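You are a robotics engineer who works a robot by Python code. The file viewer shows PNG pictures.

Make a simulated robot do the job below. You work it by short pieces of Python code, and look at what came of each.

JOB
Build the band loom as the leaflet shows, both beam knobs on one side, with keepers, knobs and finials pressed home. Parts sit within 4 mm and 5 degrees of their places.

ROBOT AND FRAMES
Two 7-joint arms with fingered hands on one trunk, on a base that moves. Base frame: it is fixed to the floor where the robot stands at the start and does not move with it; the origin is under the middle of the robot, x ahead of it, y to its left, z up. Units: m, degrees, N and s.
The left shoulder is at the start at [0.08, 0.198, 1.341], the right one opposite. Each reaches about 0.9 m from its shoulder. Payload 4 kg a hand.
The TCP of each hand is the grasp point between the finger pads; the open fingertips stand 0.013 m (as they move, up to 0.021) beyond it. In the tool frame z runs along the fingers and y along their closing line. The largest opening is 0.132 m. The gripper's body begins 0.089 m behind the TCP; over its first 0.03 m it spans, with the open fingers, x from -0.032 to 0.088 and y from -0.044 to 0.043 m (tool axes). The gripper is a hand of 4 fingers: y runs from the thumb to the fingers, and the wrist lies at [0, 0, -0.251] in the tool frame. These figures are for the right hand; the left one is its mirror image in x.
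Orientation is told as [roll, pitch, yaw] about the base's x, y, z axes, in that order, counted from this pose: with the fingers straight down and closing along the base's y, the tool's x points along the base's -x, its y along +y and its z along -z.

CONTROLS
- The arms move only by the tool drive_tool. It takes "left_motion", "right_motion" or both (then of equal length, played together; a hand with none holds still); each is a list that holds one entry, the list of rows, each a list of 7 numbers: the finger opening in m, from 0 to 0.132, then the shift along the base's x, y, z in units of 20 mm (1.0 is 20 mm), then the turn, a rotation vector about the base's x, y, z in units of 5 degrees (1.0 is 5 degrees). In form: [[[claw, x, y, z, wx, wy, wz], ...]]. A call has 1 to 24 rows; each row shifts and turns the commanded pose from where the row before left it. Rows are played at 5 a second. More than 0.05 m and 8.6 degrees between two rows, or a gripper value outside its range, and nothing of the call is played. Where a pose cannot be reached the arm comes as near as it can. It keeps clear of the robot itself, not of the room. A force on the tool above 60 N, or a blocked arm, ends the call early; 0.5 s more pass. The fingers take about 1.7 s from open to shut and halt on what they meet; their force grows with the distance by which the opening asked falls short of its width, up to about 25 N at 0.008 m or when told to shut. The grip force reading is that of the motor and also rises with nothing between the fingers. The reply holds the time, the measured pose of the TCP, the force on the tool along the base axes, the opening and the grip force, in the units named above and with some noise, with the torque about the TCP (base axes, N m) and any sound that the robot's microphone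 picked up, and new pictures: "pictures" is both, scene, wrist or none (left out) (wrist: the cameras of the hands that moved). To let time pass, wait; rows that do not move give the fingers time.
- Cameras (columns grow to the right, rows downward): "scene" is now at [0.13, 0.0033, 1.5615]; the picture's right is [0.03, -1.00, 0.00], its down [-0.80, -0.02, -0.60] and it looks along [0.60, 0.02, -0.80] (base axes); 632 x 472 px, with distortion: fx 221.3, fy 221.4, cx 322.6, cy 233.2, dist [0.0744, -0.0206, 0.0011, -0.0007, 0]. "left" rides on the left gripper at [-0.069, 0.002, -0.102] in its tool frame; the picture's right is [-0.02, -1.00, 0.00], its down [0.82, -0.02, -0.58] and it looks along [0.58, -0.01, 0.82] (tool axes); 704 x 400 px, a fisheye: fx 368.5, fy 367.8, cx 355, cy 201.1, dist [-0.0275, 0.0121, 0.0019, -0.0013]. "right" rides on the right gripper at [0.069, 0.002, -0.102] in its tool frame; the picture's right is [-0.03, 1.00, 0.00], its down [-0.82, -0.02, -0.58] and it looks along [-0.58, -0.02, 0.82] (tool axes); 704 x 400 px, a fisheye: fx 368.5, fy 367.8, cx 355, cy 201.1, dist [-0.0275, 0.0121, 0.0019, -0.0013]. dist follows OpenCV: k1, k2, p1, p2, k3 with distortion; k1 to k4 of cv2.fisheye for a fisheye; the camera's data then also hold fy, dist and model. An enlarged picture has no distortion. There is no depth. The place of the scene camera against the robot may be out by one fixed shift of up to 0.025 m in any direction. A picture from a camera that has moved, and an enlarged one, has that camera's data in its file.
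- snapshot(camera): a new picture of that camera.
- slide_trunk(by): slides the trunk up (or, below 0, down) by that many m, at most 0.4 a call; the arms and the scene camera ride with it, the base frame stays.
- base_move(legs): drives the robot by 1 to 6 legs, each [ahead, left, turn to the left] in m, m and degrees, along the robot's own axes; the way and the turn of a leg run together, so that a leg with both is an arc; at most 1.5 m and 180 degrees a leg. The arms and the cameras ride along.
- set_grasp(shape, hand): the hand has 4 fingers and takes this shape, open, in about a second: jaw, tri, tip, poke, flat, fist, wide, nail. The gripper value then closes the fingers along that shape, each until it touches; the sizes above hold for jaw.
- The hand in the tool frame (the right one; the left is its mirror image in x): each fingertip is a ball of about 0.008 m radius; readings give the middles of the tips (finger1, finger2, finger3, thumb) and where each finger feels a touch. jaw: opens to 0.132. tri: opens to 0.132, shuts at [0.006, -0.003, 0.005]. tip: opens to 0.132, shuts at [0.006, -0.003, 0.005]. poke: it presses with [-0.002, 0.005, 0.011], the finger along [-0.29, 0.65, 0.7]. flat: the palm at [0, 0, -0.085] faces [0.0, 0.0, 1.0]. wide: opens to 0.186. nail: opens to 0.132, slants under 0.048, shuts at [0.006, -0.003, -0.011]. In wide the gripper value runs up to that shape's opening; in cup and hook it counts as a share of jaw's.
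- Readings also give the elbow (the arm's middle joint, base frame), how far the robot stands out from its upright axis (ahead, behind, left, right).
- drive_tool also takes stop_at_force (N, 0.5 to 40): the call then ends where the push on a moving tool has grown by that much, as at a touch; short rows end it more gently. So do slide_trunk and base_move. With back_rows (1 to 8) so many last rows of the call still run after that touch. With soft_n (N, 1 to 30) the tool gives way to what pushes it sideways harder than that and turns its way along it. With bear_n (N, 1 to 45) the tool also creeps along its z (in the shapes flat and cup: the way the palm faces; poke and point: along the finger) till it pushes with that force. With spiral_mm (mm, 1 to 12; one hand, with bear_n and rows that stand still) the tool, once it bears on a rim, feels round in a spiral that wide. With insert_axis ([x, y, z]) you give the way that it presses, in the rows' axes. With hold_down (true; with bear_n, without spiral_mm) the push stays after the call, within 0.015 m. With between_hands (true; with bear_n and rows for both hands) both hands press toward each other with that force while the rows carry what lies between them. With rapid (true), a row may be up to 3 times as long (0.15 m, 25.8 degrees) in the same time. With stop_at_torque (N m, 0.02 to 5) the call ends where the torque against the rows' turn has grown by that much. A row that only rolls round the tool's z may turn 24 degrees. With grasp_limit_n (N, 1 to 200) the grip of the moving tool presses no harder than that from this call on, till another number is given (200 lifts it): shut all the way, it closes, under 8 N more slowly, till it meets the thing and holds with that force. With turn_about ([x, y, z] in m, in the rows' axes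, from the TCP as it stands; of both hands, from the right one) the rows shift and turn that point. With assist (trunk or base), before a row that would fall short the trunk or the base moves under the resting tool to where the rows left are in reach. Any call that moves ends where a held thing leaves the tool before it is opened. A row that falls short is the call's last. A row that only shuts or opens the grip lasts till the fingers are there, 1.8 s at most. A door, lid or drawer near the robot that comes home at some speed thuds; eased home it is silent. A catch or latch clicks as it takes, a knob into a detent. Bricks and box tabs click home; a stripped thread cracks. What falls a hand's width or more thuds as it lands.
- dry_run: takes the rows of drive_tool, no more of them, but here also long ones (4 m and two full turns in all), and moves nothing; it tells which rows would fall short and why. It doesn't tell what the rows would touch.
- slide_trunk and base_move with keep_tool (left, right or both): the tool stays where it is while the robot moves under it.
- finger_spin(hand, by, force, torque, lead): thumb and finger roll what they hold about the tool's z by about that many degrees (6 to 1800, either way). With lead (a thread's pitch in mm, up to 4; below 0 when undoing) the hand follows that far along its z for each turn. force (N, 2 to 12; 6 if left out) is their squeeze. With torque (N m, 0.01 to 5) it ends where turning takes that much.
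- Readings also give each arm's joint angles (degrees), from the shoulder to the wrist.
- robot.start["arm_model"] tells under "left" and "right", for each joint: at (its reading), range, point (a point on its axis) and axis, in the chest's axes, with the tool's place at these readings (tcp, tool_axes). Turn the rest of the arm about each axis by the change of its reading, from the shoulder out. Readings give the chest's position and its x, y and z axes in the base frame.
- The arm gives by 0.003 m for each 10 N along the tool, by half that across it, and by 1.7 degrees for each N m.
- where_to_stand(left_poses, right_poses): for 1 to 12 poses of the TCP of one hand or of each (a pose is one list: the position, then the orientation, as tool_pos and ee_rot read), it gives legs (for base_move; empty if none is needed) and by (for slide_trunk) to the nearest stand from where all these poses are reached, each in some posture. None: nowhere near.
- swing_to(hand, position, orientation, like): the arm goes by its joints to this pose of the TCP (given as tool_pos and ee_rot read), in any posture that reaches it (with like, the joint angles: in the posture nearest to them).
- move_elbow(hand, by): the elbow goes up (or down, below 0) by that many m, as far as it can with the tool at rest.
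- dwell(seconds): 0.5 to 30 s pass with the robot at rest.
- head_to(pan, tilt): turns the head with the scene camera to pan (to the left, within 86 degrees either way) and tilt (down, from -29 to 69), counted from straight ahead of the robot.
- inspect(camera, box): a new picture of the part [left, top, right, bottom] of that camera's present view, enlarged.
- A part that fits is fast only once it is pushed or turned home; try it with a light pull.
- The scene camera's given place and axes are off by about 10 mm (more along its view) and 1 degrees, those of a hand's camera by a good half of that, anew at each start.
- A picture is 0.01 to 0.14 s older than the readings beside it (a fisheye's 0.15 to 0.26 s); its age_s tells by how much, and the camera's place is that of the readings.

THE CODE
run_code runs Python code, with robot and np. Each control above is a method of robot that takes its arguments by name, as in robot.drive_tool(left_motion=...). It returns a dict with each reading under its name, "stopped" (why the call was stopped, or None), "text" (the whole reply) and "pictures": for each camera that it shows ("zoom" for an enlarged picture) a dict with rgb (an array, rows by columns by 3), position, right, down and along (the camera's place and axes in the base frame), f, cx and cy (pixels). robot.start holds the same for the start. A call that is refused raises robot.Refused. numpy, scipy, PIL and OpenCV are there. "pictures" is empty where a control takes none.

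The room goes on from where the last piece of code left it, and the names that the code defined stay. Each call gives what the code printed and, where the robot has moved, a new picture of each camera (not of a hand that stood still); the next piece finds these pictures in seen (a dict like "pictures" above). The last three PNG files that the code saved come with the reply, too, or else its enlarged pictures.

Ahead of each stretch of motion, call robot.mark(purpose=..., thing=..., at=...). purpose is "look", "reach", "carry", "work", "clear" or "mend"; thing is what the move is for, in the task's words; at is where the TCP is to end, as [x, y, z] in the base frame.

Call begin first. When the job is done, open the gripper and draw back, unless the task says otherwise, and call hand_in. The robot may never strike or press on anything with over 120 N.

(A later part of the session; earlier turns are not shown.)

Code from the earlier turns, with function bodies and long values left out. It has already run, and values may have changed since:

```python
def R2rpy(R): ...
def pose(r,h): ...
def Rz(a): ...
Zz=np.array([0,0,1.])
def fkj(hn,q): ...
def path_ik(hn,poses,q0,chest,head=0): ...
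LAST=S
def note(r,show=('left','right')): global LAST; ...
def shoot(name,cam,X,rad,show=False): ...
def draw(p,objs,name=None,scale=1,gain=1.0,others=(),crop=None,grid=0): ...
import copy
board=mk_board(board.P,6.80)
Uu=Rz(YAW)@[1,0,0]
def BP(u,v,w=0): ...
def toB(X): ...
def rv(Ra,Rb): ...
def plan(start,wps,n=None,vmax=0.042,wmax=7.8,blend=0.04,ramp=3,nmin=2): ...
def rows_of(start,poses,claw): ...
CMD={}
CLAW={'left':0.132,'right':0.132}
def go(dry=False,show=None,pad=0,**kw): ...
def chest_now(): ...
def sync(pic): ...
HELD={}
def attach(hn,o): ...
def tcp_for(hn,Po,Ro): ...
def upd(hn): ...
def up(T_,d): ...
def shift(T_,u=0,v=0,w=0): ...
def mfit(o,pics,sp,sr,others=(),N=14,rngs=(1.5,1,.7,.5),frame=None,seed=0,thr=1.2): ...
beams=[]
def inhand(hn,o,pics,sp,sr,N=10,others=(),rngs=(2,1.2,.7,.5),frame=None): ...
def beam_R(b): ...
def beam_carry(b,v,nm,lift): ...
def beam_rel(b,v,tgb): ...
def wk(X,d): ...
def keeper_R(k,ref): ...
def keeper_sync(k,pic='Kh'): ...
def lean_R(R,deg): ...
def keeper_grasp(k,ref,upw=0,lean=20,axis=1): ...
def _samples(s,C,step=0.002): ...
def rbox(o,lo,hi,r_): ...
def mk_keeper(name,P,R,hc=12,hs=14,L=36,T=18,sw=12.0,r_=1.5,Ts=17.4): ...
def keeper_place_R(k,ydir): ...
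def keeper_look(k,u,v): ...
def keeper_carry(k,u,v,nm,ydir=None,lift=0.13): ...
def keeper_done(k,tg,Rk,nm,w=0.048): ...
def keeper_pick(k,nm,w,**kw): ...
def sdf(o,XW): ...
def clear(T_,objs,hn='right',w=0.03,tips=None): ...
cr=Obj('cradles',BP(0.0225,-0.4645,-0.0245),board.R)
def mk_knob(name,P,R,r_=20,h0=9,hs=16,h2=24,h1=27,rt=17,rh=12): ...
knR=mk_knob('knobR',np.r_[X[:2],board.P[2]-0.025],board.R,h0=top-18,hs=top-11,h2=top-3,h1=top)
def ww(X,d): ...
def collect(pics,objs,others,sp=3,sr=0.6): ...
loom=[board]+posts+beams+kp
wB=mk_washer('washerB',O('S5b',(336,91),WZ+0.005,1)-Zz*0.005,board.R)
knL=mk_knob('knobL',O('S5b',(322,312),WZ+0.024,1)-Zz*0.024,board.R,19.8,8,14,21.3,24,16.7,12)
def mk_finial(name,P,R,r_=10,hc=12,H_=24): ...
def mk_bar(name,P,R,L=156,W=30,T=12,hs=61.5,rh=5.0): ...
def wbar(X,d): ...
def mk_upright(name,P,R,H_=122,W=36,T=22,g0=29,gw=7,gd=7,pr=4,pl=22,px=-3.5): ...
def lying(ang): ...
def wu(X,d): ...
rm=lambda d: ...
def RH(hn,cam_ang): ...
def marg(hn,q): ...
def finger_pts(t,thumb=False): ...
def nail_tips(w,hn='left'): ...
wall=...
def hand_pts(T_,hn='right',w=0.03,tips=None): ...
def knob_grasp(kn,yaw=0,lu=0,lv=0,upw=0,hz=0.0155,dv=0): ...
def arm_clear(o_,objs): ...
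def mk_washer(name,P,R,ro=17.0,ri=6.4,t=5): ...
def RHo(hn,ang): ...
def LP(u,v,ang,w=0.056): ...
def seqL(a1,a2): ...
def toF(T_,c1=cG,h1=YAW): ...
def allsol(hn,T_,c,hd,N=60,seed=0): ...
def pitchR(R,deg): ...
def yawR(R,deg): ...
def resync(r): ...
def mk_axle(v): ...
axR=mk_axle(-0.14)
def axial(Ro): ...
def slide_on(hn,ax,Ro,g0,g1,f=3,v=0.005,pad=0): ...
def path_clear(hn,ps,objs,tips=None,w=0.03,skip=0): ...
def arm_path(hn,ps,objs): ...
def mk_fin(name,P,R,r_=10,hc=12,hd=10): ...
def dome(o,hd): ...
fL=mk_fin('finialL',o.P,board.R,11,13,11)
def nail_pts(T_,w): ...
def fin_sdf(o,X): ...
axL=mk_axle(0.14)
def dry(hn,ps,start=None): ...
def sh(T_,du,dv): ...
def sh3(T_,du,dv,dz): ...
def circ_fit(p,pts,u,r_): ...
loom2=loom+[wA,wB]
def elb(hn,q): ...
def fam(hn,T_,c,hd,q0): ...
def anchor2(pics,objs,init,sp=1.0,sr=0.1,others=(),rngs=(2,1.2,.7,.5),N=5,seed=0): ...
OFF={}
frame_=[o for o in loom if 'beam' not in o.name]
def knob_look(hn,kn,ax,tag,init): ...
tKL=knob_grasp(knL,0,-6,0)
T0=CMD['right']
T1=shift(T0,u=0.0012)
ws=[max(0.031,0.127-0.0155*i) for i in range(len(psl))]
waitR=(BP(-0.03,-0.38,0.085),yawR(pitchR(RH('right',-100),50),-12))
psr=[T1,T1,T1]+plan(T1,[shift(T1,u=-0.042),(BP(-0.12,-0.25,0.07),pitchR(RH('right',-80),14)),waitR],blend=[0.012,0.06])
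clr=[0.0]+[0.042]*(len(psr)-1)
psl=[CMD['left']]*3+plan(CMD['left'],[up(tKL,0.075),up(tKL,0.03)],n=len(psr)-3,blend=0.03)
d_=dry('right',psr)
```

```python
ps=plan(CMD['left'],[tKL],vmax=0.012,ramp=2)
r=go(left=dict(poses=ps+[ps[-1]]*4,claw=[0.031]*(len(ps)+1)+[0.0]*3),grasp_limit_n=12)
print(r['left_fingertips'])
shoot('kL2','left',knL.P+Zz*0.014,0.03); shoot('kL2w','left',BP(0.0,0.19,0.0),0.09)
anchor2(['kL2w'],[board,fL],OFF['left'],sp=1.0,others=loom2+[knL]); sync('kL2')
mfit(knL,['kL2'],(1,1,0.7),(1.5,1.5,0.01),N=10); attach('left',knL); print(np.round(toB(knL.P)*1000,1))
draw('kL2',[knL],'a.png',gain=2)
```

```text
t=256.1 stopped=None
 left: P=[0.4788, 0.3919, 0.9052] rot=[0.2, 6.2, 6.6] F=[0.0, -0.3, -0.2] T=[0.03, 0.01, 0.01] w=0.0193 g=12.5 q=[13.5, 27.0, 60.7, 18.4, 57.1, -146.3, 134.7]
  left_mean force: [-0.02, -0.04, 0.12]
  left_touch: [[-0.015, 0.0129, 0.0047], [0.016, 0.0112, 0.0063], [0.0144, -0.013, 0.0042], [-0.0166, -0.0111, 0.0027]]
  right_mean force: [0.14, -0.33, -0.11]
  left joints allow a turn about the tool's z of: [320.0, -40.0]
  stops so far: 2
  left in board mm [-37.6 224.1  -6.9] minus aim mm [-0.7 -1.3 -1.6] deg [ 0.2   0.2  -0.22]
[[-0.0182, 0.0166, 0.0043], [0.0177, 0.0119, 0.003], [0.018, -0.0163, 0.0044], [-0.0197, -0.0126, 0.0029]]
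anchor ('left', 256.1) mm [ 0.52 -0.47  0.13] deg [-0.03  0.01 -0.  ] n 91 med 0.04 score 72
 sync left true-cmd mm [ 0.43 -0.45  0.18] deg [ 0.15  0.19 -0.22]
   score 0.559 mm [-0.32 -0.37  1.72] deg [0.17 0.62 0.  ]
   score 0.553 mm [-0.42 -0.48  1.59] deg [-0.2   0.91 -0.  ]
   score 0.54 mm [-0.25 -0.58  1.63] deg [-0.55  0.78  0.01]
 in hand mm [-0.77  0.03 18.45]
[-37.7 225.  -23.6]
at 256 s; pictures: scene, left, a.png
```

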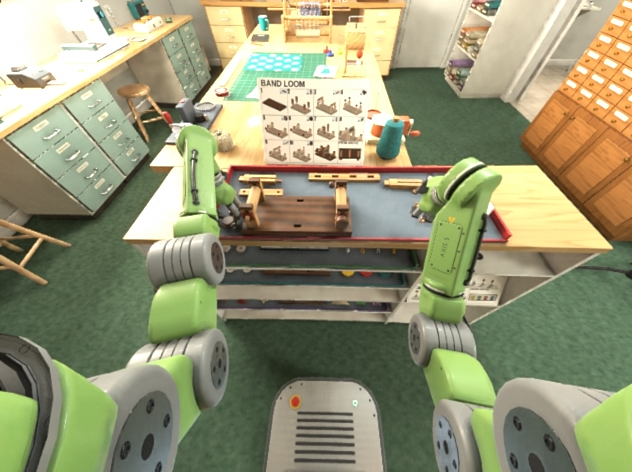

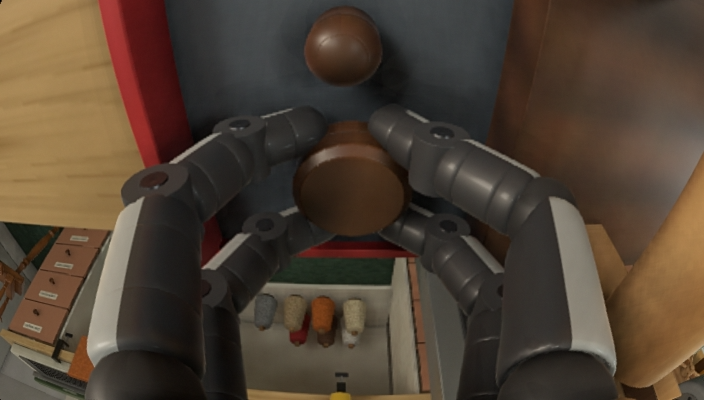

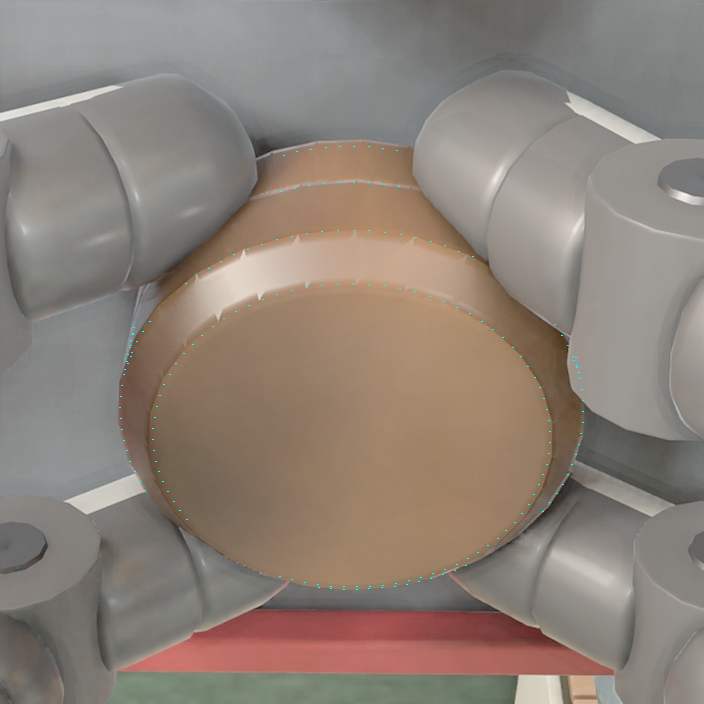

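```python
c,hd=chest_now()
RoKL=RHo('left',-10); preL=tcp_for('left',axL.P-Uu*0.027,RoKL); insL=tcp_for('left',axL.P-Uu*0.005,RoKL)
print('pre',np.round(toB(preL[0])*1000,1),np.round(board.R.T@preL[1][:,2],3))
Tl=shift(CMD['left'],v=0.015,w=0.06)
ql=path_ik('left',[Tl],LAST['left_joint angles'],c,hd)[0][0]; print('lifted',np.round(ql))
def fkW(hn,q): p,r_,pts,_=fkj(hn,q); return (Rz(hd)@p+c,Rz(hd)@r_)
for S_ in[(BP(-0.10,0.215,0.075),pitchR(RH('left',-10),18)),(BP(-0.08,0.24,0.09),pitchR(RH('left',-10),30))]:
    F_=fam('left',S_,c,hd,[20,-20,20,120,45,-45,60]); print(F_)
    for qs in F_[1:3]:
        if qs is None: continue
        ps=[fkW('left',ql+(np.array(qs)-ql)*s) for s in np.linspace(0,1,13)]
        print('  ',[np.round(toB(p[0])*1000).astype(int).tolist() for p in ps[::2]],path_clear('left',ps,loom2+[fL,wall],w=0.02))
        o=path_ik('left',[shift(preL,u=-0.006,v=0.03),preL,insL,shift(insL,u=-0.03)],qs,c,hd); print('   then',[np.round(a[0]).tolist() for a in o])
o=path_ik('left',[(BP(-0.08,0.24,0.09),pitchR(RH('left',-10),30)),shift(preL,u=-0.006,v=0.03),preL,insL,shift(insL,u=-0.03)],ql,c,hd); print('plain',[np.round(a[0]).tolist() for a in o])
```

```text
pre [-112.4  139.8   57. ] [ 0.995  0.016 -0.096]
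lifted [  15.   34.   65.    9.   62. -153.  138.]
[[30.0, -1.0, -15.0, 147.0, 53.0, -78.0, 78.0], [30.0, -9.0, 0.0, 140.0, 53.0, -77.0, 77.0], [30.0, -17.0, 15.0, 132.0, 53.0, -75.0, 76.0], [30.0, -27.0, 30.0, 123.0, 53.0, -72.0, 73.0], [30.0, -36.0, 45.0, 114.0, 53.0, -68.0, 69.0]]
   [[-37, 240, 55], [-5, 237, 11], [12, 235, -20], [11, 234, -32], [-9, 231, -22], [-47, 224, 13], [-101, 214, 75]] {'post2': (8.7, 10), 'beam1': (18.9, 10), 'finialL': (-2.4, 8), 'wall': (-7.4, 5), 'board': (6.3, 9), 'washerB': (9.0, 10), 'k3': (23.9, 10)}
   then [[22.0, -20.0, -8.0, 141.0, 48.0, -41.0, 56.0], [12.0, -21.0, -8.0, 142.0, 32.0, -36.0, 68.0], [11.0, -17.0, -8.0, 139.0, 29.0, -37.0, 72.0], [13.0, -22.0, -8.0, 143.0, 33.0, -35.0, 67.0]]
   [[-37, 240, 55], [-8, 235, 12], [7, 232, -17], [7, 230, -27], [-11, 228, -15], [-46, 223, 21], [-99, 214, 81]] {'post2': (7.4, 10), 'beam1': (15.9, 9), 'k3': (19.2, 10), 'finialL': (-2.1, 8), 'board': (6.6, 8), 'wall': (-3.7, 5), 'washerB': (6.6, 10)}
   then [[22.0, -26.0, 4.0, 135.0, 48.0, -40.0, 56.0], [12.0, -27.0, 5.0, 135.0, 32.0, -35.0, 68.0], [11.0, -24.0, 6.0, 132.0, 29.0, -36.0, 71.0], [13.0, -29.0, 4.0, 136.0, 33.0, -34.0, 66.0]]
[[30.0, 15.0, -15.0, 144.0, 60.0, -108.0, 98.0], [30.0, 8.0, 0.0, 137.0, 60.0, -107.0, 97.0], [30.0, -1.0, 15.0, 129.0, 59.0, -105.0, 95.0], [30.0, -10.0, 30.0, 120.0, 57.0, -101.0, 92.0], [30.0, -20.0, 45.0, 110.0, 55.0, -97.0, 89.0]]
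   [[-37, 240, 55], [-6, 248, 35], [11, 256, 22], [12, 261, 20], [-3, 260, 30], [-33, 253, 55], [-77, 237, 96]] {'finialL': (9.2, 5), 'wall': (2.2, 6)}
   then [[22.0, -17.0, -14.0, 144.0, 48.0, -41.0, 57.0], [12.0, -17.0, -14.0, 145.0, 32.0, -36.0, 68.0], [11.0, -13.0, -14.0, 142.0, 29.0, -37.0, 72.0], [13.0, -19.0, -14.0, 146.0, 33.0, -35.0, 67.0]]
   [[-37, 240, 55], [-10, 247, 34], [5, 253, 21], [5, 257, 18], [-9, 256, 29], [-38, 250, 53], [-80, 236, 92]] {'finialL': (10.4, 5), 'wall': (3.7, 6)}
   then [[22.0, -22.0, -4.0, 139.0, 48.0, -41.0, 56.0], [12.0, -23.0, -4.0, 139.0, 32.0, -35.0, 68.0], [11.0, -19.0, -3.0, 136.0, 29.0, -36.0, 72.0], [13.0, -24.0, -4.0, 141.0, 33.0, -35.0, 67.0]]
plain [[30.0, -32.0, 63.0, 99.0, 53.0, -89.0, 83.0], [22.0, -44.0, 34.0, 118.0, 52.0, -35.0, 48.0], [12.0, -48.0, 38.0, 115.0, 35.0, -28.0, 60.0], [11.0, -44.0, 40.0, 111.0, 32.0, -29.0, 64.0], [13.0, -49.0, 37.0, 117.0, 37.0, -28.0, 58.0]]
at 256 s; pictures: none, as the robot has not moved
```

```python
S1=(BP(-0.075,0.245,0.11),pitchR(RH('left',-10),35)); S2=(BP(-0.118,0.205,0.075),pitchR(RH('left',-10),14))
ps1=plan(CMD['left'],[shift(CMD['left'],v=0.008,w=0.05),S1],blend=0.02); q1=arm_path('left',ps1,loom)[-1][0]; print(len(ps1),path_clear('left',ps1,loom2+[fL,wall],w=0.02,skip=1),dry('left',ps1))
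F_=fam('left',S2,c,hd,[20,-20,20,120,45,-45,60]); print(F_)
for qs in F_[1:3]:
    ps=[fkW('left',q1+(np.array(qs)-q1)*s) for s in np.linspace(0,1,13)]
    print('  ',[np.round(toB(p[0])*1000).astype(int).tolist() for p in ps[::2]],path_clear('left',ps,loom2+[fL,wall],w=0.02))
    o=path_ik('left',[shift(preL,u=-0.004,v=0.02),preL,insL,shift(insL,u=-0.03)],qs,c,hd); print('   then',[np.round(a[0]).tolist() for a in o])
```

```text
worst 0.2 min margin 13 arm clear 87 end q [  30.  -27.   69.   93.   55. -101.   91.] max dq 12.0
12 {'board': (28.9, 1), 'post2': (17.0, 1), 'beam1': (11.0, 1), 'k3': (19.9, 1), 'washerB': (24.7, 1), 'finialL': (23.5, 1)} every row is in reach
[[31.0, -7.0, -15.0, 149.0, 54.0, -69.0, 70.0], [31.0, -15.0, 0.0, 142.0, 54.0, -68.0, 70.0], [31.0, -24.0, 15.0, 133.0, 54.0, -67.0, 68.0], [31.0, -33.0, 30.0, 125.0, 55.0, -64.0, 65.0], [31.0, -43.0, 45.0, 116.0, 56.0, -60.0, 60.0]]
   [[-75, 245, 110], [-75, 238, 94], [-78, 232, 82], [-85, 225, 74], [-94, 218, 71], [-105, 212, 73], [-118, 207, 80]] {}
   then [[19.0, -21.0, -6.0, 141.0, 43.0, -39.0, 60.0], [12.0, -22.0, -6.0, 141.0, 32.0, -35.0, 68.0], [11.0, -18.0, -6.0, 138.0, 29.0, -36.0, 72.0], [13.0, -23.0, -6.0, 142.0, 33.0, -35.0, 67.0]]
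   [[-75, 245, 110], [-76, 238, 95], [-80, 230, 82], [-86, 224, 73], [-95, 217, 68], [-106, 211, 66], [-119, 207, 67]] {}
   then [[19.0, -28.0, 7.0, 133.0, 44.0, -38.0, 58.0], [12.0, -29.0, 8.0, 133.0, 32.0, -34.0, 67.0], [11.0, -26.0, 9.0, 130.0, 29.0, -35.0, 71.0], [13.0, -31.0, 8.0, 134.0, 33.0, -34.0, 66.0]]
at 256 s; pictures: scene
```

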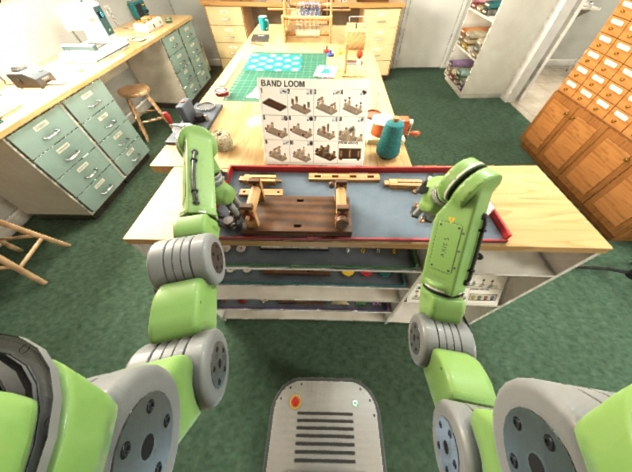

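```python
robot.mark(purpose='carry',thing='second knob',at=list(map(float,insL[0])))
r=go(left=dict(poses=ps1))
if not r['stopped']:
    try:
        r=note(robot.swing_to(hand='left',position=list(map(float,S2[0])),orientation=list(map(float,R2rpy(S2[1]))),like=[31,-19,8,137,54,-67,69]),('left',))
        P,R=pose(r,'left'); print(np.round((P-S2[0])@board.R*1000,1),np.round(np.degrees(rv(S2[1],R)),2)); CMD['left']=(P,R); upd('left')
    except robot.Refused as e: print('refused',e)
```

```text
t=258.9 stopped=None
 left: P=[0.4373, 0.4091, 1.0209] rot=[14.1, -53.8, -10.3] F=[0.1, 0.7, -0.3] T=[0.02, 0.01, -0.01] w=0.0181 g=12.1 q=[29.5, -30.6, 73.1, 90.6, 54.0, -98.9, 89.2]
  left_touch: [[-0.015, 0.0129, 0.0032], [0.0154, 0.0109, 0.0038], [0.0149, -0.012, 0.0039], [-0.0159, -0.0114, 0.0021]]
  left joints allow a turn about the tool's z of: [280.0, -80.0]
  stops so far: 2
  left in board mm [-76.8 246.1 108.8] minus aim mm [-1.8  1.1 -1.2] deg [ 0.09 -0.05  0.12]
refused it found no way there; nothing moved
at 259 s; pictures: scene, left
```

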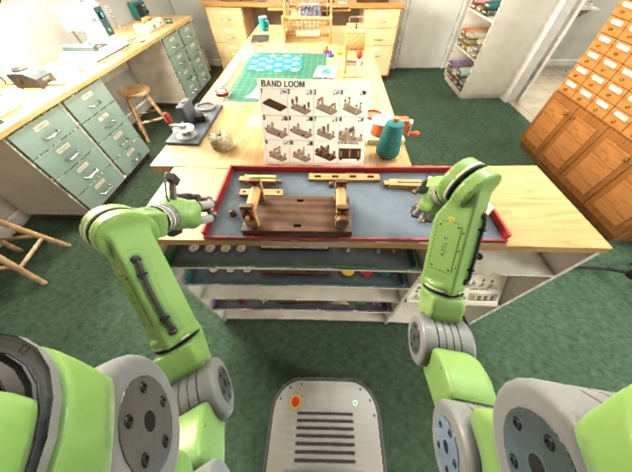

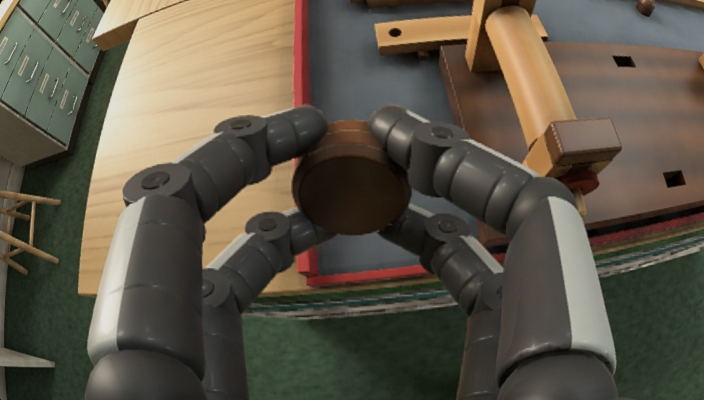

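```python
c,hd=chest_now(); print(c)
wps0=[shift(preL,u=-0.004,v=0.035,w=0.004),preL,insL,shift(insL,u=-0.03)]
for dz in(-0.07,-0.10,-0.13,-0.16):
    st=up(CMD['left'],-dz); ps=plan(CMD['left'],[st],ramp=1)+plan(st,[up(x,-dz) for x in wps0],blend=0.001,vmax=0.035,ramp=1)
    o=path_ik('left',[st]+[up(x,-dz) for x in wps0],LAST['left_joint angles'],c,hd)
    o2=path_ik('right',[up(CMD['right'],-dz)],LAST['right_joint angles'],c,hd)
    print(dz,dry('left',ps)[:120],'\n   ',[(np.round(a[0]).astype(int).tolist(),np.round(elb('left',a[0])[2]).astype(int).tolist()) for a in (o[0],o[1],o[2],o[4])],'\n    right',np.round(o2[0][0]),dry('right',plan(CMD['right'],[up(CMD['right'],-dz)]))[:60])
```

```text
[-0.0689  0.0015  1.2278]
-0.07 every row is in reach 
    [([29, -25, 83, 84, 59, -110, 99], [157, 240, -210]), ([22, -45, 45, 121, 45, -48, 65], [0, 165, -286]), ([12, -48, 46, 121, 29, -42, 75], [-14, 178, -281]), ([12, -49, 45, 123, 30, -41, 74], [-23, 175, -279])] 
    right [  7.   4.  59.  86. 123. 140. -42.] every row is in reach
-0.1 every row is in reach 
    [([29, -23, 88, 80, 61, -115, 102], [168, 247, -193]), ([22, -44, 48, 123, 44, -54, 71], [14, 171, -285]), ([12, -47, 48, 123, 29, -49, 80], [0, 181, -282]), ([12, -48, 48, 125, 29, -49, 79], [-9, 178, -280])] 
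    right [  7.   6.  64.  81. 119. 145. -46.] every row is in reach
-0.13 every row is in reach 
    [([29, -19, 92, 76, 64, -119, 106], [180, 253, -173]), ([22, -43, 52, 124, 43, -61, 77], [31, 178, -283]), ([12, -45, 52, 125, 29, -56, 84], [18, 184, -281]), ([12, -46, 51, 126, 30, -56, 84], [10, 182, -280])] 
    right [  7.   9.  70.  75. 115. 150. -50.] every row is in reach
-0.16 every row is in reach 
    [([29, -14, 94, 72, 67, -125, 111], [194, 261, -155]), ([22, -39, 54, 125, 43, -69, 84], [54, 187, -283]), ([12, -40, 53, 127, 31, -65, 90], [44, 190, -284]), ([12, -42, 53, 128, 31, -65, 89], [35, 188, -283])] 
    right [  7.  12.  74.  69. 112. 154. -53.] every row is in reach
at 259 s; pictures: scene
```

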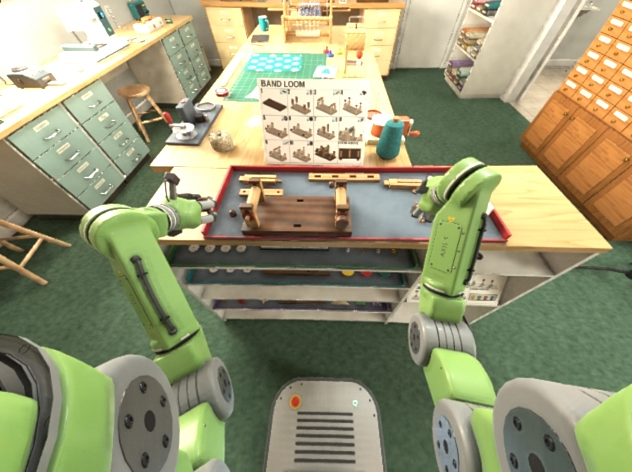

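```python
robot.mark(purpose='carry',thing='second knob',at=list(map(float,insL[0])))
r=note(robot.slide_trunk(by=-0.125,keep_tool='both')); resync(r)
preL=tcp_for('left',axL.P-Uu*0.029,RoKL)
ps=plan(CMD['left'],[shift(preL,u=-0.006,v=0.03,w=0.006),preL],blend=0.02,vmax=0.03,ramp=3); d_=dry('left',ps+[insL,shift(insL,u=-0.03)]); print(d_,len(ps),path_clear('left',ps,loom2,w=0.02))
X=[(p[0]+p[1]@HELD['left'][1]) for p in ps]; print([np.round(toB(x)*1000).astype(int).tolist() for x in X])
```

```text
t=262.2 stopped=None
 left: P=[0.4376, 0.4091, 1.0223] rot=[14.1, -53.8, -10.2] F=[-0.4, -0.3, 0.1] T=[0.0, 0.0, 0.01] w=0.0182 g=11.9 q=[29.5, -24.4, 74.4, 91.1, 58.5, -109.1, 97.3]
 right: P=[0.5596, -0.2089, 1.0014] rot=[-39.9, -6.3, 76.7] F=[0.4, 0.2, 0.1] T=[-0.02, -0.03, 0.01] w=0.0431 g=0.1 q=[7.5, 4.5, 51.1, 92.8, 124.0, 138.3, -40.2]
  left_touch: [[-0.0154, 0.0128, 0.0027], [0.0155, 0.0112, 0.0022], [0.0146, -0.0118, 0.0043], [-0.0155, -0.0112, 0.0036]]
  right hand out of reach, approached as far as the arm can: row 1
  stops so far: 2
 chest board [-626.  -99.  273.] z 1.185 head 6.55 | left [-76.5 246.1 110.2] right [ -28.6 -382.    89.3]
every row is in reach 8 {'post2': (29.6, 3), 'k3': (27.7, 3), 'beam1': (20.9, 6), 'washerB': (29.0, 7)}
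[[-63, 243, 99], [-67, 233, 94], [-76, 218, 86], [-86, 199, 76], [-96, 179, 67], [-99, 158, 60], [-97, 145, 57], [-96, 140, 56]]
at 262 s; pictures: scene
```

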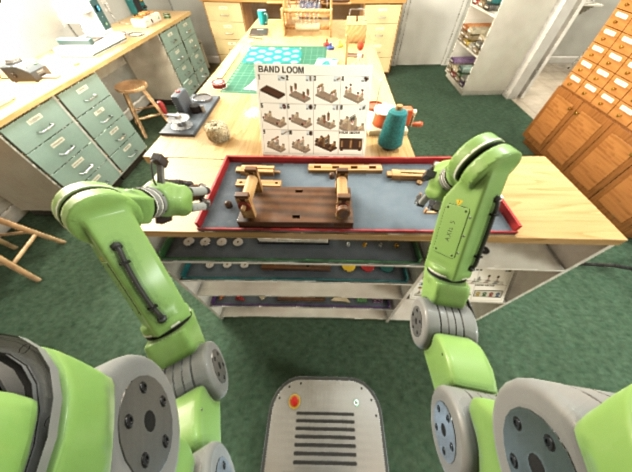

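```python
preL=tcp_for('left',axL.P-Uu*0.031,RoKL)
tl=up(preL,0.075); tr=(BP(-0.03,-0.38,0.15),yawR(pitchR(RH('right',-100),28),-12))
psl=plan(CMD['left'],[tl],vmax=0.03,ramp=2); psr=plan(CMD['right'],[tr],n=len(psl),ramp=2)
arm_path('right',psr,loom); o=arm_path('left',psl,loom); print(elb('left',o[-1][0])[2],dry('left',psl+[up(insL,0.075),up(shift(insL,u=-0.03),0.075)]),dry('right',psr),path_clear('left',psl,loom2,w=0.02))
if dry('left',psl).startswith('every') and dry('right',psr).startswith('every'):
    r=go(left=dict(poses=psl),right=dict(poses=psr))
    if not r['stopped']:
        r=note(robot.slide_trunk(by=-0.074)); resync(r)
```

```text
worst 0.2 min margin 26 arm clear 215 end q [  7.   1.  41. 113. 138. 115. -26.] max dq 6.0
 worst 0.1 min margin 19 arm clear 225 end q [ 12. -43.  46. 128.  30. -55.  83.] max dq 14.0
[9.0, 182.0, -288.0] every row is in reach every row is in reach {}
t=265.0 stopped=None
 left: P=[0.4108, 0.298, 1.0438] rot=[61.3, -79.0, -54.2] F=[-0.2, 0.3, 0.5] T=[-0.02, 0.02, 0.02] w=0.0176 g=11.7 q=[12.0, -41.3, 44.9, 129.1, 29.6, -57.2, 84.9]
 right: P=[0.5568, -0.209, 1.061] rot=[-61.5, -8.9, 80.1] F=[-0.3, 0.2, -0.3] T=[-0.04, -0.02, 0.03] w=0.0431 g=0.0 q=[6.7, 0.2, 44.5, 110.9, 137.5, 114.9, -25.9]
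  left_touch: [[-0.015, 0.0135, 0.002], [0.0164, 0.0098, 0.0039], [0.0149, -0.0126, 0.0029], [-0.0162, -0.0113, 0.0026]]
  left joints allow a turn about the tool's z of: [260.0, 0.0]
  right joints allow a turn about the tool's z of: [200.0, -150.0]
  stops so far: 2
  left in board mm [-116.3  138.9  131.7] minus aim mm [ 0.2 -0.9 -0.3] deg [-0.37 -0.23 -0.18]
  right in board mm [ -31.4 -381.8  148.9] minus aim mm [-1.4 -1.8 -1.1] deg [0.12 0.1  0.04]
t=265.9 stopped=None
 left: P=[0.4114, 0.2978, 1.0302] rot=[61.5, -78.8, -54.1] F=[0.0, -0.6, -0.5] T=[0.03, 0.01, -0.02] w=0.0175 g=12.0 q=[11.9, -41.2, 44.3, 129.3, 29.4, -56.6, 84.7]
 right: P=[0.5576, -0.2066, 1.0461] rot=[-61.5, -8.9, 80.1] F=[0.5, 0.2, -0.5] T=[-0.02, 0.02, 0.01] w=0.0431 g=0.1 q=[6.7, 0.0, 44.0, 111.3, 137.7, 114.5, -25.6]
  left_touch: [[-0.0144, 0.0136, 0.0029], [0.017, 0.0102, 0.0037], [0.0155, -0.0122, 0.0027], [-0.0163, -0.0111, 0.0028]]
  left hand out of reach, approached as far as the arm can: row 1 (row 1: the arm would meet the robot's body; short by 0.06 m and 0.0 degrees)
  stops so far: 2
 chest board [-626.  -99.  256.] z 1.1683 head 6.55 | left [-115.7  138.7  118.1] right [ -30.3 -379.5  134. ]
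at 266 s; pictures: scene, right, left
```

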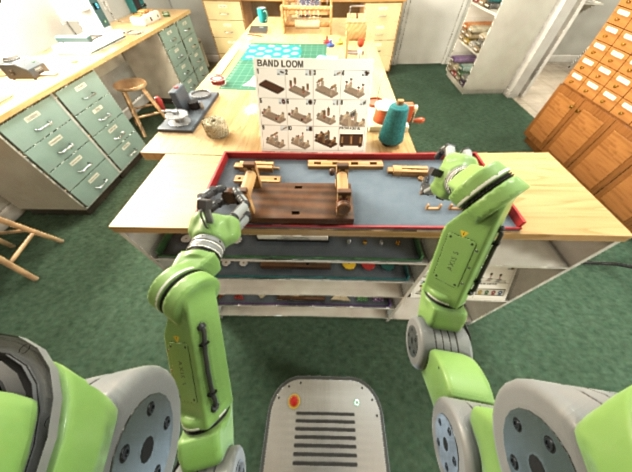

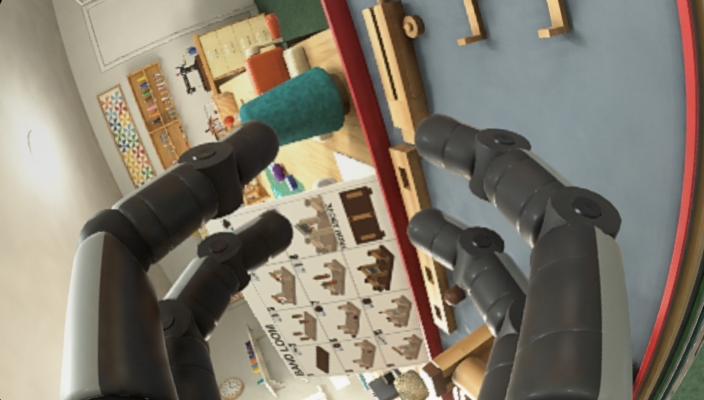

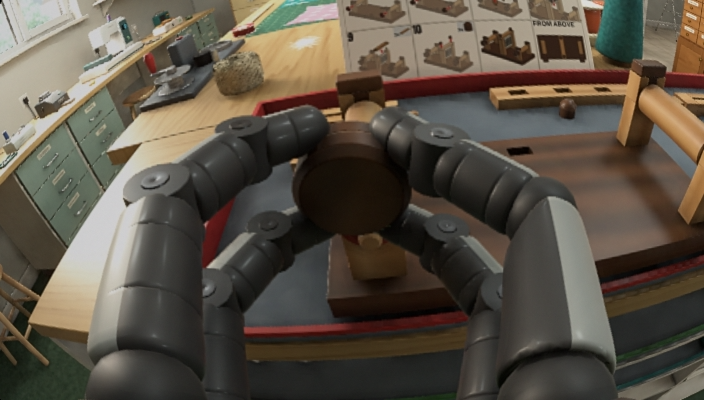

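```python
def dryfull(hn,ps):
    k=int(np.ceil(len(ps)/24)); q=ps[::-1][::k][::-1]; return robot.dry_run(**{hn+'_motion':[rows_of(CMD[hn],q,CLAW[hn])]})['text'].split('\n')[0][:330]
c,hd=chest_now()
for du,dv in((0,0),(0,0.04),(0,0.08),(0,0.12),(0,0.16),(0,-0.05)):
    wp=[shift(CMD['left'],u=-du,v=-dv)]*(dv!=0)+[shift(x,u=-du,v=-dv) for x in(preL,insL,shift(insL,u=-0.033))]
    ps=plan(CMD['left'],wp,blend=0.0001,vmax=0.015,ramp=1); o=path_ik('left',wp,LAST['left_joint angles'],c,hd)
    print(du,dv,len(ps),dryfull('left',ps),'\n    ',np.round(o[-1][0]),elb('left',o[-1][0])[2])
```

```text
0 0 9 every row is in reach 
     [ 13. -43.  34. 129.  30. -43.  74.] [-25.0, 174.0, -294.0]
0 0.04 12 every row is in reach 
     [ -0. -45.  35. 129.   8. -40.  93.] [-33.0, 198.0, -291.0]
0 0.08 15 every row is in reach 
     [-13. -43.  35. 128. -13. -44. 112.] [-24.0, 221.0, -293.0]
0 0.12 17 every row is in reach 
     [-25. -41.  35. 126. -26. -51. 127.] [-3.0, 235.0, -298.0]
0 0.16 20 every row is in reach 
     [-35. -37.  36. 122. -34. -59. 137.] [23.0, 236.0, -303.0]
0 -0.05 13 every row is in reach 
     [ 27. -40.  35. 126.  53. -51.  60.] [1.0, 157.0, -299.0]
at 266 s; pictures: scene
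```

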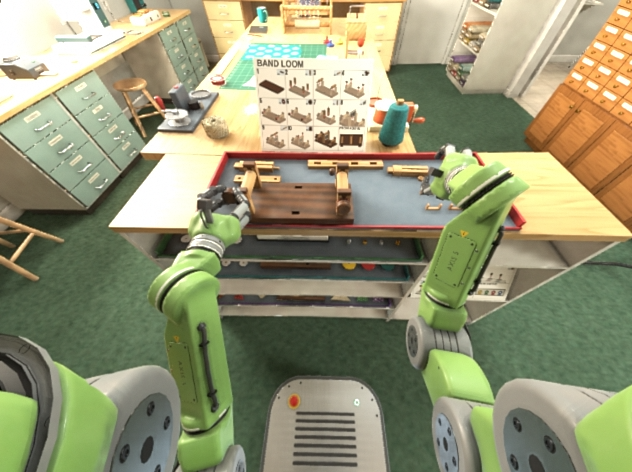

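```python
preL=tcp_for('left',axL.P-Uu*0.027,RoKL)
r=go(left=dict(wps=[preL],vmax=0.014,ramp=2),pad=3); upd('left'); print(chest_now()[0])
axL2=copy.copy(axL); axL2.P=axL.P+Uu*0.002
OFF['left']=np.array([-2.5,-0.5,-1.5]); OFF['scene']=np.array([-1,-2,-2.])
knob_look('left',knL,axL2,'kL3',OFF['left'])
draw('kL3',loom2+[knL],'b.png',gain=1.8)
```

```text
t=266.9 stopped=stopped in row 3 (left hand): the arm was blocked (arm near the robot's body); the commanded pose is now the measured one
 left: P=[0.4106, 0.2984, 1.0282] rot=[61.1, -78.8, -54.0] F=[0.1, -0.1, 0.8] T=[0.01, 0.0, 0.0] w=0.0173 g=12.1 q=[11.9, -41.3, 43.8, 129.1, 29.4, -55.9, 84.2]
  left_touch: [[-0.0154, 0.0134, 0.0028], [0.0172, 0.0101, 0.0033], [0.0154, -0.0113, 0.0034], [-0.0165, -0.0114, 0.0026]]
  left joints allow a turn about the tool's z of: [260.0, 0.0]
  stops so far: 3
  stopped in row 3 (left hand): the arm was blocked (arm near the robot's body); the commanded pose is now the measured one
  left in board mm [-116.4  139.4  116.1] minus aim mm [-4.  -0.4 59.1] deg [-0.21 -0.1  -0.17]
[-0.0668  0.0012  1.1683]
anchor ('left', 266.9) mm [-2.64  1.27 -2.35] deg [-0.17 -0.03 -0.01] n 361 med 0.16 score 205
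 sync left true-cmd mm [-1.13  0.74 -2.32] deg [-0.17 -0.04  0.08]
anchor ('scene', 266.9) mm [-0.37  0.34 -1.34] deg [-0.   -0.08 -0.05] n 496 med 0.12 score 317
   score 0.5 mm [-0.72  0.1  -0.88] deg [ 0.51 -0.72 -0.01]
   score 0.495 mm [-0.2   0.13 -0.52] deg [ 0.47 -0.3   0.  ]
   score 0.489 mm [-0.13  0.13 -0.43] deg [ 0.37 -0.28  0.  ]
 in hand mm [-1.49  0.13 17.57]
knob-axle [-34.92   0.23  57.6 ] [ 0.72 -0.76]
at 267 s; pictures: scene, left, a.png, b.png
```

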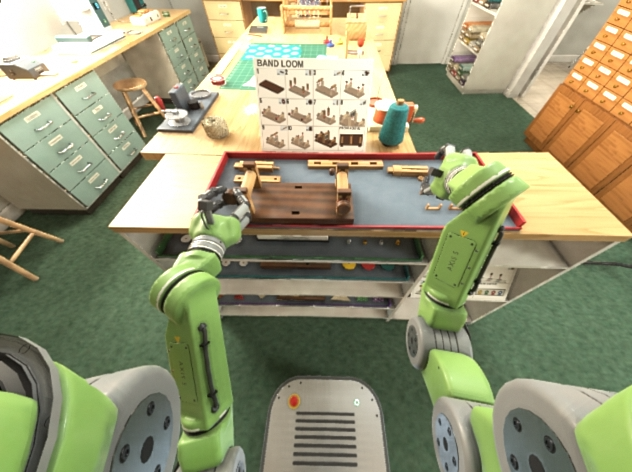

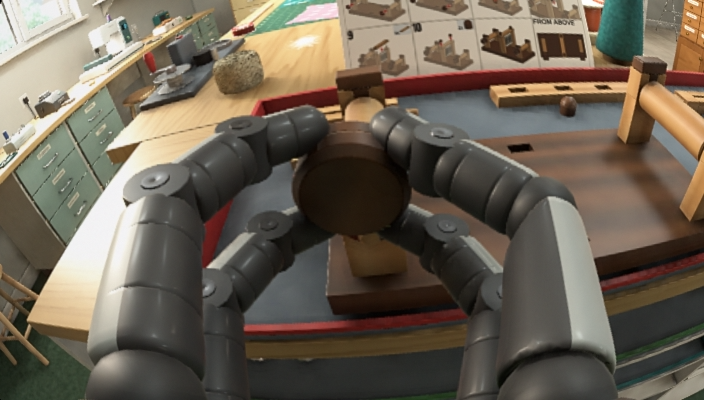

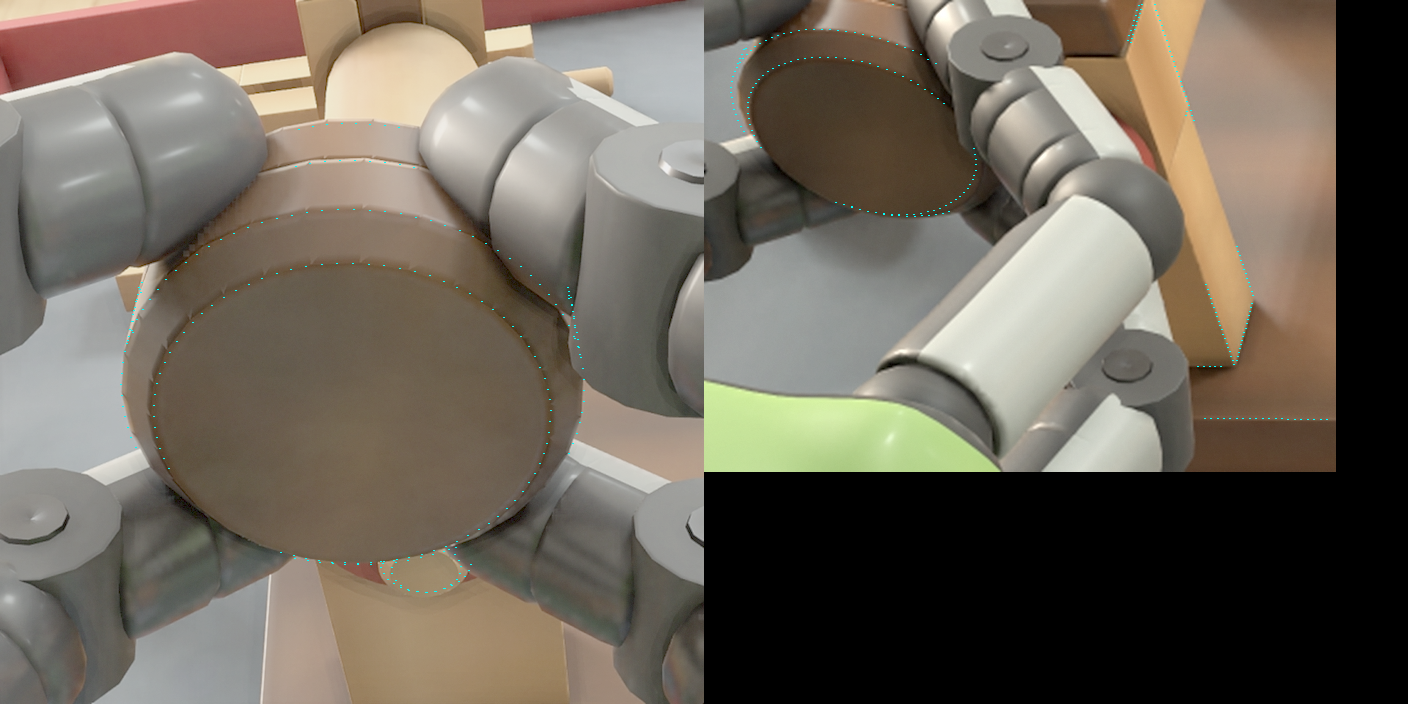

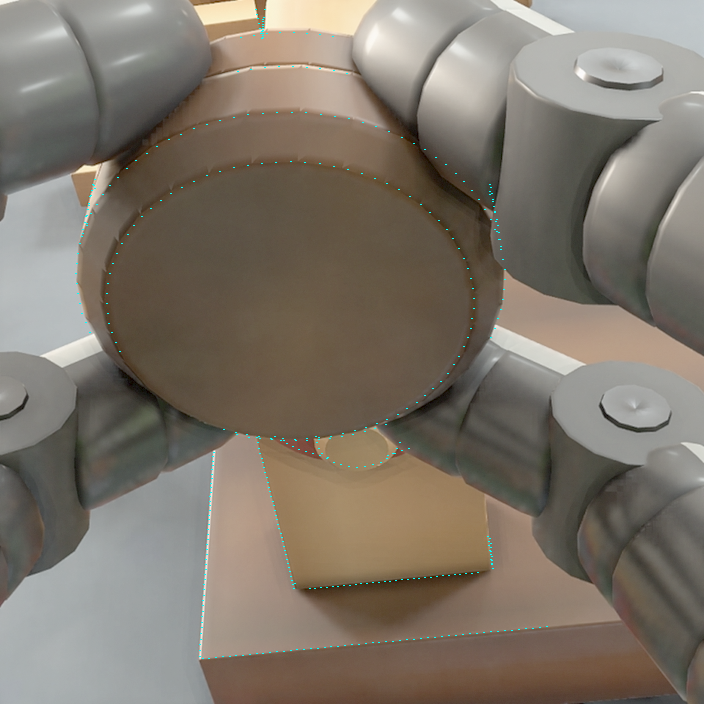

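```python
robot.mark(purpose='mend',thing='second knob',at=list(map(float,preL[0])))
r=note(robot.base_move(legs=[[0.0,0.16,0.0]],keep_tool='left')); resync(r)
```

```text
t=268.3 stopped=None
 left: P=[0.4106, 0.2984, 1.0284] rot=[61.3, -78.9, -54.0] F=[-0.2, -0.6, -0.5] T=[0.01, 0.02, 0.01] w=0.0175 g=12.6 q=[11.9, -41.3, 43.8, 129.1, 29.4, -55.9, 84.2]
 right: P=[0.5578, -0.2066, 1.046] rot=[-61.5, -8.9, 80.1] F=[-0.7, -0.4, 0.2] T=[-0.02, -0.03, 0.03] w=0.0431 g=0.1 q=[6.7, 0.1, 44.0, 111.3, 137.7, 114.5, -25.6]
  left_touch: [[-0.0147, 0.0131, 0.0029], [0.0166, 0.0099, 0.0043], [0.0143, -0.012, 0.0032], [-0.0155, -0.0109, 0.0024]]
  stops so far: 3
  cut short: leg 1
 chest board [-626.  -99.  256.] z 1.1683 head 6.55 | left [-116.4  139.4  116.3] right [ -30.1 -379.5  133.9]
at 268 s; pictures: scene
```

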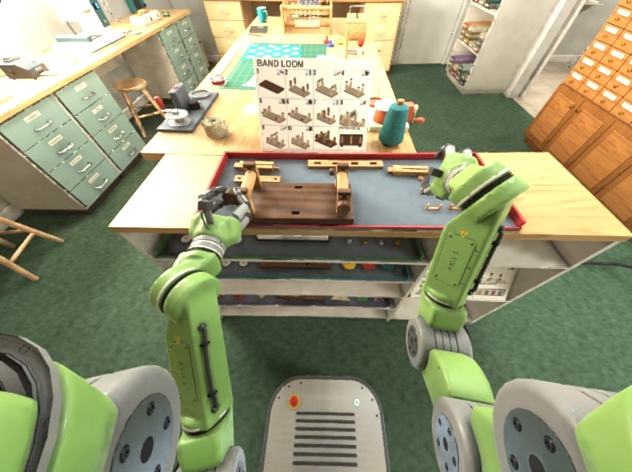

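```python
c,hd=chest_now(); dvb=0.18; c2=c+Rz(hd)@[0,dvb,0]
st=(CMD['left'][0]+c2-c,CMD['left'][1]); preL=tcp_for('left',axL.P-Uu*0.026,RoKL); insL=tcp_for('left',axL.P-Uu*0.005,RoKL)
wpK=[(BP(-0.085,0.265,0.105),preL[1]),shift(preL,u=-0.001,v=0.035,w=0.01),preL]
ps=plan(st,wpK,blend=0.03,vmax=0.03,ramp=2); o=path_ik('left',ps+[insL,shift(insL,u=-0.033)],LAST['left_joint angles'],c2,hd)
for a,p in zip(o,ps+[insL,shift(insL,u=-0.033)]): e=elb('left',a[0]); print(np.round(toB(p[0])*1000),np.round(a[0]),e[1],e[2])
print(path_clear('left',ps,loom2,w=0.02)); print(clear((CMD['right'][0]+c2-c,CMD['right'][1]),loom2+[knR],'right',0.043))
```

```text
[-112.  313.  115.] [ 10. -41.  44. 129.  26. -55.  86.] [-30.0, 178.0, -126.0] [13.0, 185.0, -292.0]
[-102.  295.  111.] [  4. -40.  44. 127.  18. -55.  92.] [-29.0, 190.0, -128.0] [19.0, 193.0, -293.0]
[-91. 270. 105.] [ -4. -38.  44. 125.   7. -54. 100.] [-25.0, 204.0, -132.0] [27.0, 200.0, -295.0]
[-92. 243.  96.] [-11. -38.  43. 124.  -4. -54. 108.] [-22.0, 217.0, -133.0] [27.0, 207.0, -297.0]
[-99. 218.  85.] [-18. -38.  40. 124. -14. -55. 117.] [-19.0, 229.0, -133.0] [24.0, 215.0, -299.0]
[-106.  193.   74.] [-26. -37.  38. 124. -22. -57. 125.] [-12.0, 240.0, -134.0] [25.0, 223.0, -301.0]
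[-111.  167.   64.] [-32. -35.  37. 122. -30. -60. 133.] [-2.0, 248.0, -138.0] [32.0, 226.0, -304.0]
[-111.  146.   58.] [-37. -33.  36. 120. -33. -63. 137.] [6.0, 251.0, -141.0] [43.0, 224.0, -307.0]
[-111.  140.   56.] [-38. -32.  35. 119. -34. -63. 139.] [9.0, 251.0, -143.0] [46.0, 222.0, -308.0]
[-90. 140.  56.] [-35. -29.  36. 116. -32. -61. 136.] [12.0, 243.0, -147.0] [59.0, 211.0, -309.0]
[-123.  140.   56.] [-40. -33.  35. 121. -36. -65. 140.] [8.0, 256.0, -140.0] [39.0, 230.0, -307.0]
{'post2': (28.6, 8), 'beam1': (16.3, 7), 'k3': (28.2, 5), 'washerB': (24.3, 7)}
{'post4': 21.4, 'k4': 12.5}
at 268 s; pictures: none, as the robot has not moved
```

```python
r=note(robot.base_move(legs=[[0.003,0.16,0.0]]),('left',)); resync(r)
c,hd=chest_now(); T0=CMD['left']
wpK=[shift(T0,u=0.035,v=-0.005),(BP(-0.085,0.235,0.10),preL[1]),shift(preL,u=-0.001,v=0.03,w=0.008),preL]
ps=plan(T0,wpK,blend=0.02,vmax=0.03,ramp=2); o=path_ik('left',ps,LAST['left_joint angles'],c,hd)
print([(elb('left',a[0])[1][0],elb('left',a[0])[2][0]) for a in o]); print(path_clear('left',ps,loom2,w=0.02)); print(dryfull('left',ps+[insL]))
Xk=np.array([p[0]+p[1]@HELD['left'][1] for p in ps]); print(np.round([toB(x)*1000 for x in Xk]).astype(int).tolist())
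```

```text
t=270.3 stopped=None
 left: P=[0.3975, 0.4539, 1.0267] rot=[61.4, -78.8, -54.1] F=[-0.4, -0.4, -0.2] T=[-0.01, 0.0, 0.0] w=0.0175 g=13.0 q=[12.0, -41.3, 43.8, 129.1, 29.4, -55.9, 84.2]
  left_touch: [[-0.0153, 0.0134, 0.0032], [0.0164, 0.0104, 0.004], [0.0154, -0.0116, 0.0031], [-0.0154, -0.0117, 0.0033]]
  stops so far: 3
 chest board [-623.   56.  255.] z 1.1676 head 6.55 | left [-111.   295.3  114.6] right [ -27.4 -225.   133.9]
[(-27.0, 21.0), (-20.0, 40.0), (-21.0, 38.0), (-23.0, 31.0), (-23.0, 21.0), (-20.0, 15.0), (-13.0, 17.0), (-5.0, 26.0), (-2.0, 30.0)]
{'post2': (25.7, 5), 'beam1': (16.3, 7), 'k3': (24.6, 5), 'washerB': (24.2, 6)}
every row is in reach
[[-86, 294, 114], [-66, 289, 114], [-63, 264, 107], [-68, 238, 99], [-76, 214, 88], [-85, 191, 75], [-93, 167, 64], [-93, 147, 58], [-93, 140, 56]]
at 270 s; pictures: scene, right, left
```

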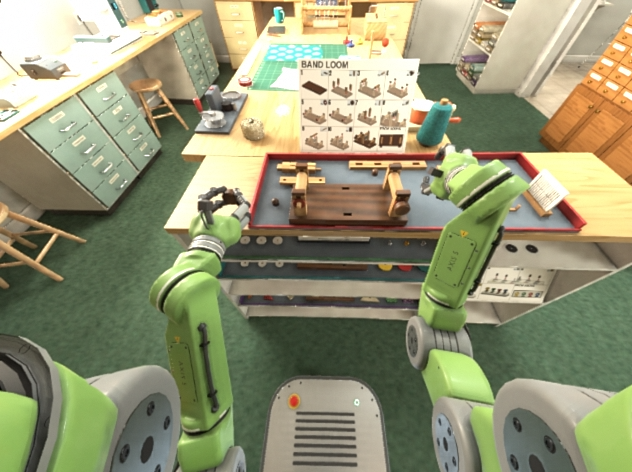

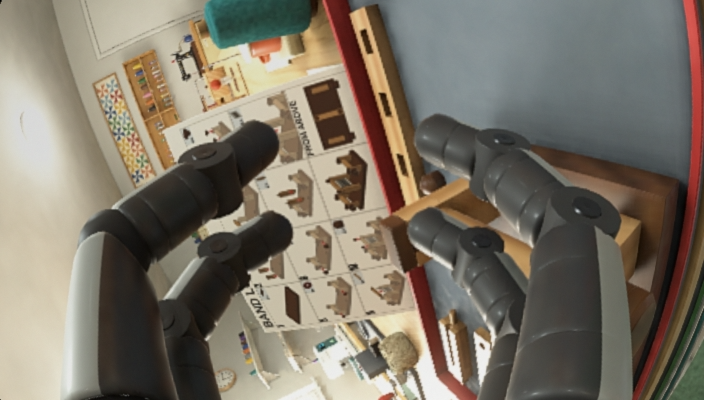

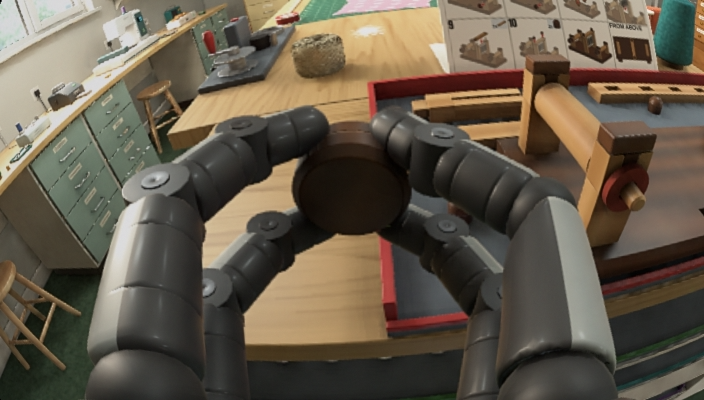

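```python
shoot('kL4','left',BP(-0.07,0.14,0.056),0.04); shoot('kL4w','left',BP(0.0,0.1,0.04),0.13)
anchor2(['kL4','kL4w'],frame_,OFF['left'],sp=1.5,sr=0.15,others=beams+[wB,knL],rngs=(3,2,1.2,.7,.5)); sync('kL4'); upd('left')
a4=copy.copy(axL); a4.P=axL.P+Uu*0.002; mfit(a4,['kL4'],(1.5,0.4,0.4),(0.01,)*3,others=[wB],N=8); print('axle base',np.round(toB(a4.P)*1000,1))
w4=copy.copy(wB); mfit(w4,['kL4'],(1.5,0.4,0.4),(0.01,1,1),N=8); print('washer',np.round(toB(w4.P)*1000,1))
draw('kL4',frame_+[a4,w4],'c.png',gain=1.8)
ps=plan(CMD['left'],wpK,blend=0.02,vmax=0.03,ramp=2)
robot.mark(purpose='carry',thing='second knob',at=list(map(float,insL[0])))
r=go(left=dict(poses=ps),pad=3); upd('left')
if not r['stopped']:
    knob_look('left',knL,a4,'kL5',OFF['left']); draw('kL5',loom2+[knL],'b.png',gain=1.8)
```

```text
anchor ('left', 270.3) mm [-0.62  2.49 -2.34] deg [-0.22 -0.01 -0.01] n 745 med 0.17 score 415
 sync left true-cmd mm [-2.69  1.41 -1.9 ] deg [-0.25 -0.   -0.07]
   score 0.825 mm [-0.94  0.02 -0.13] deg [ 0. -0. -0.]
   score 0.825 mm [-0.86 -0.09 -0.24] deg [-0.01 -0.   -0.  ]
   score 0.825 mm [-0.93  0.   -0.15] deg [0. 0. 0.]
axle base [-65.9 140.   55.9]
   score 0.75 mm [-0.54  0.11 -0.52] deg [-0.01 -0.48  0.36]
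   score 0.749 mm [-0.55  0.12 -0.52] deg [-0.   -0.48  0.29]
   score 0.746 mm [-0.64  0.21 -0.43] deg [-0.   -0.46  0.37]
washer [-68.5 140.1  55.5]
t=273.2 stopped=None
 left: P=[0.4185, 0.298, 0.9727] rot=[60.1, -78.2, -52.3] F=[-0.3, -0.4, 0.8] T=[-0.01, 0.03, -0.01] w=0.0176 g=11.8 q=[-33.3, -34.6, 36.0, 121.6, -31.2, -59.8, 133.9]
  left_mean force: [-0.15, -0.02, -0.15]
  left_touch: [[-0.0148, 0.0123, 0.003], [0.0172, 0.0104, 0.0032], [0.0147, -0.0126, 0.0035], [-0.0157, -0.0112, 0.0036]]
  right_mean force: [-0.17, 0.13, 0.11]
  left joints allow a turn about the tool's z of: [320.0, -40.0]
  stops so far: 3
  left in board mm [-108.6  138.    60.6] minus aim mm [ 2.  -1.6  4.2] deg [ 0.15 -0.25 -0.08]
anchor ('left', 273.2) mm [-2.17 -0.53 -2.25] deg [-0.08  0.06 -0.13] n 640 med 0.11 score 390
 sync left true-cmd mm [-1.36 -1.16  3.15] deg [ 0.17 -0.13 -0.18]
anchor ('scene', 273.2) mm [-0.51  0.29 -1.5 ] deg [-0.01 -0.09 -0.05] n 665 med 0.19 score 368
   score 0.647 mm [-0.2  -0.33  0.07] deg [ 1.2  -0.39  0.  ]
   score 0.636 mm [-0.56 -0.07 -0.42] deg [ 0.76 -0.46 -0.01]
   score 0.633 mm [-0.29 -0.16 -0.14] deg [ 0.94 -0.28  0.01]
 in hand mm [-1.7  -0.2  17.64]
knob-axle [-28.33  -1.59   3.45] [ 1.43 -0.31]
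at 273 s; pictures: scene, left, c.png, a.png, b.png
```

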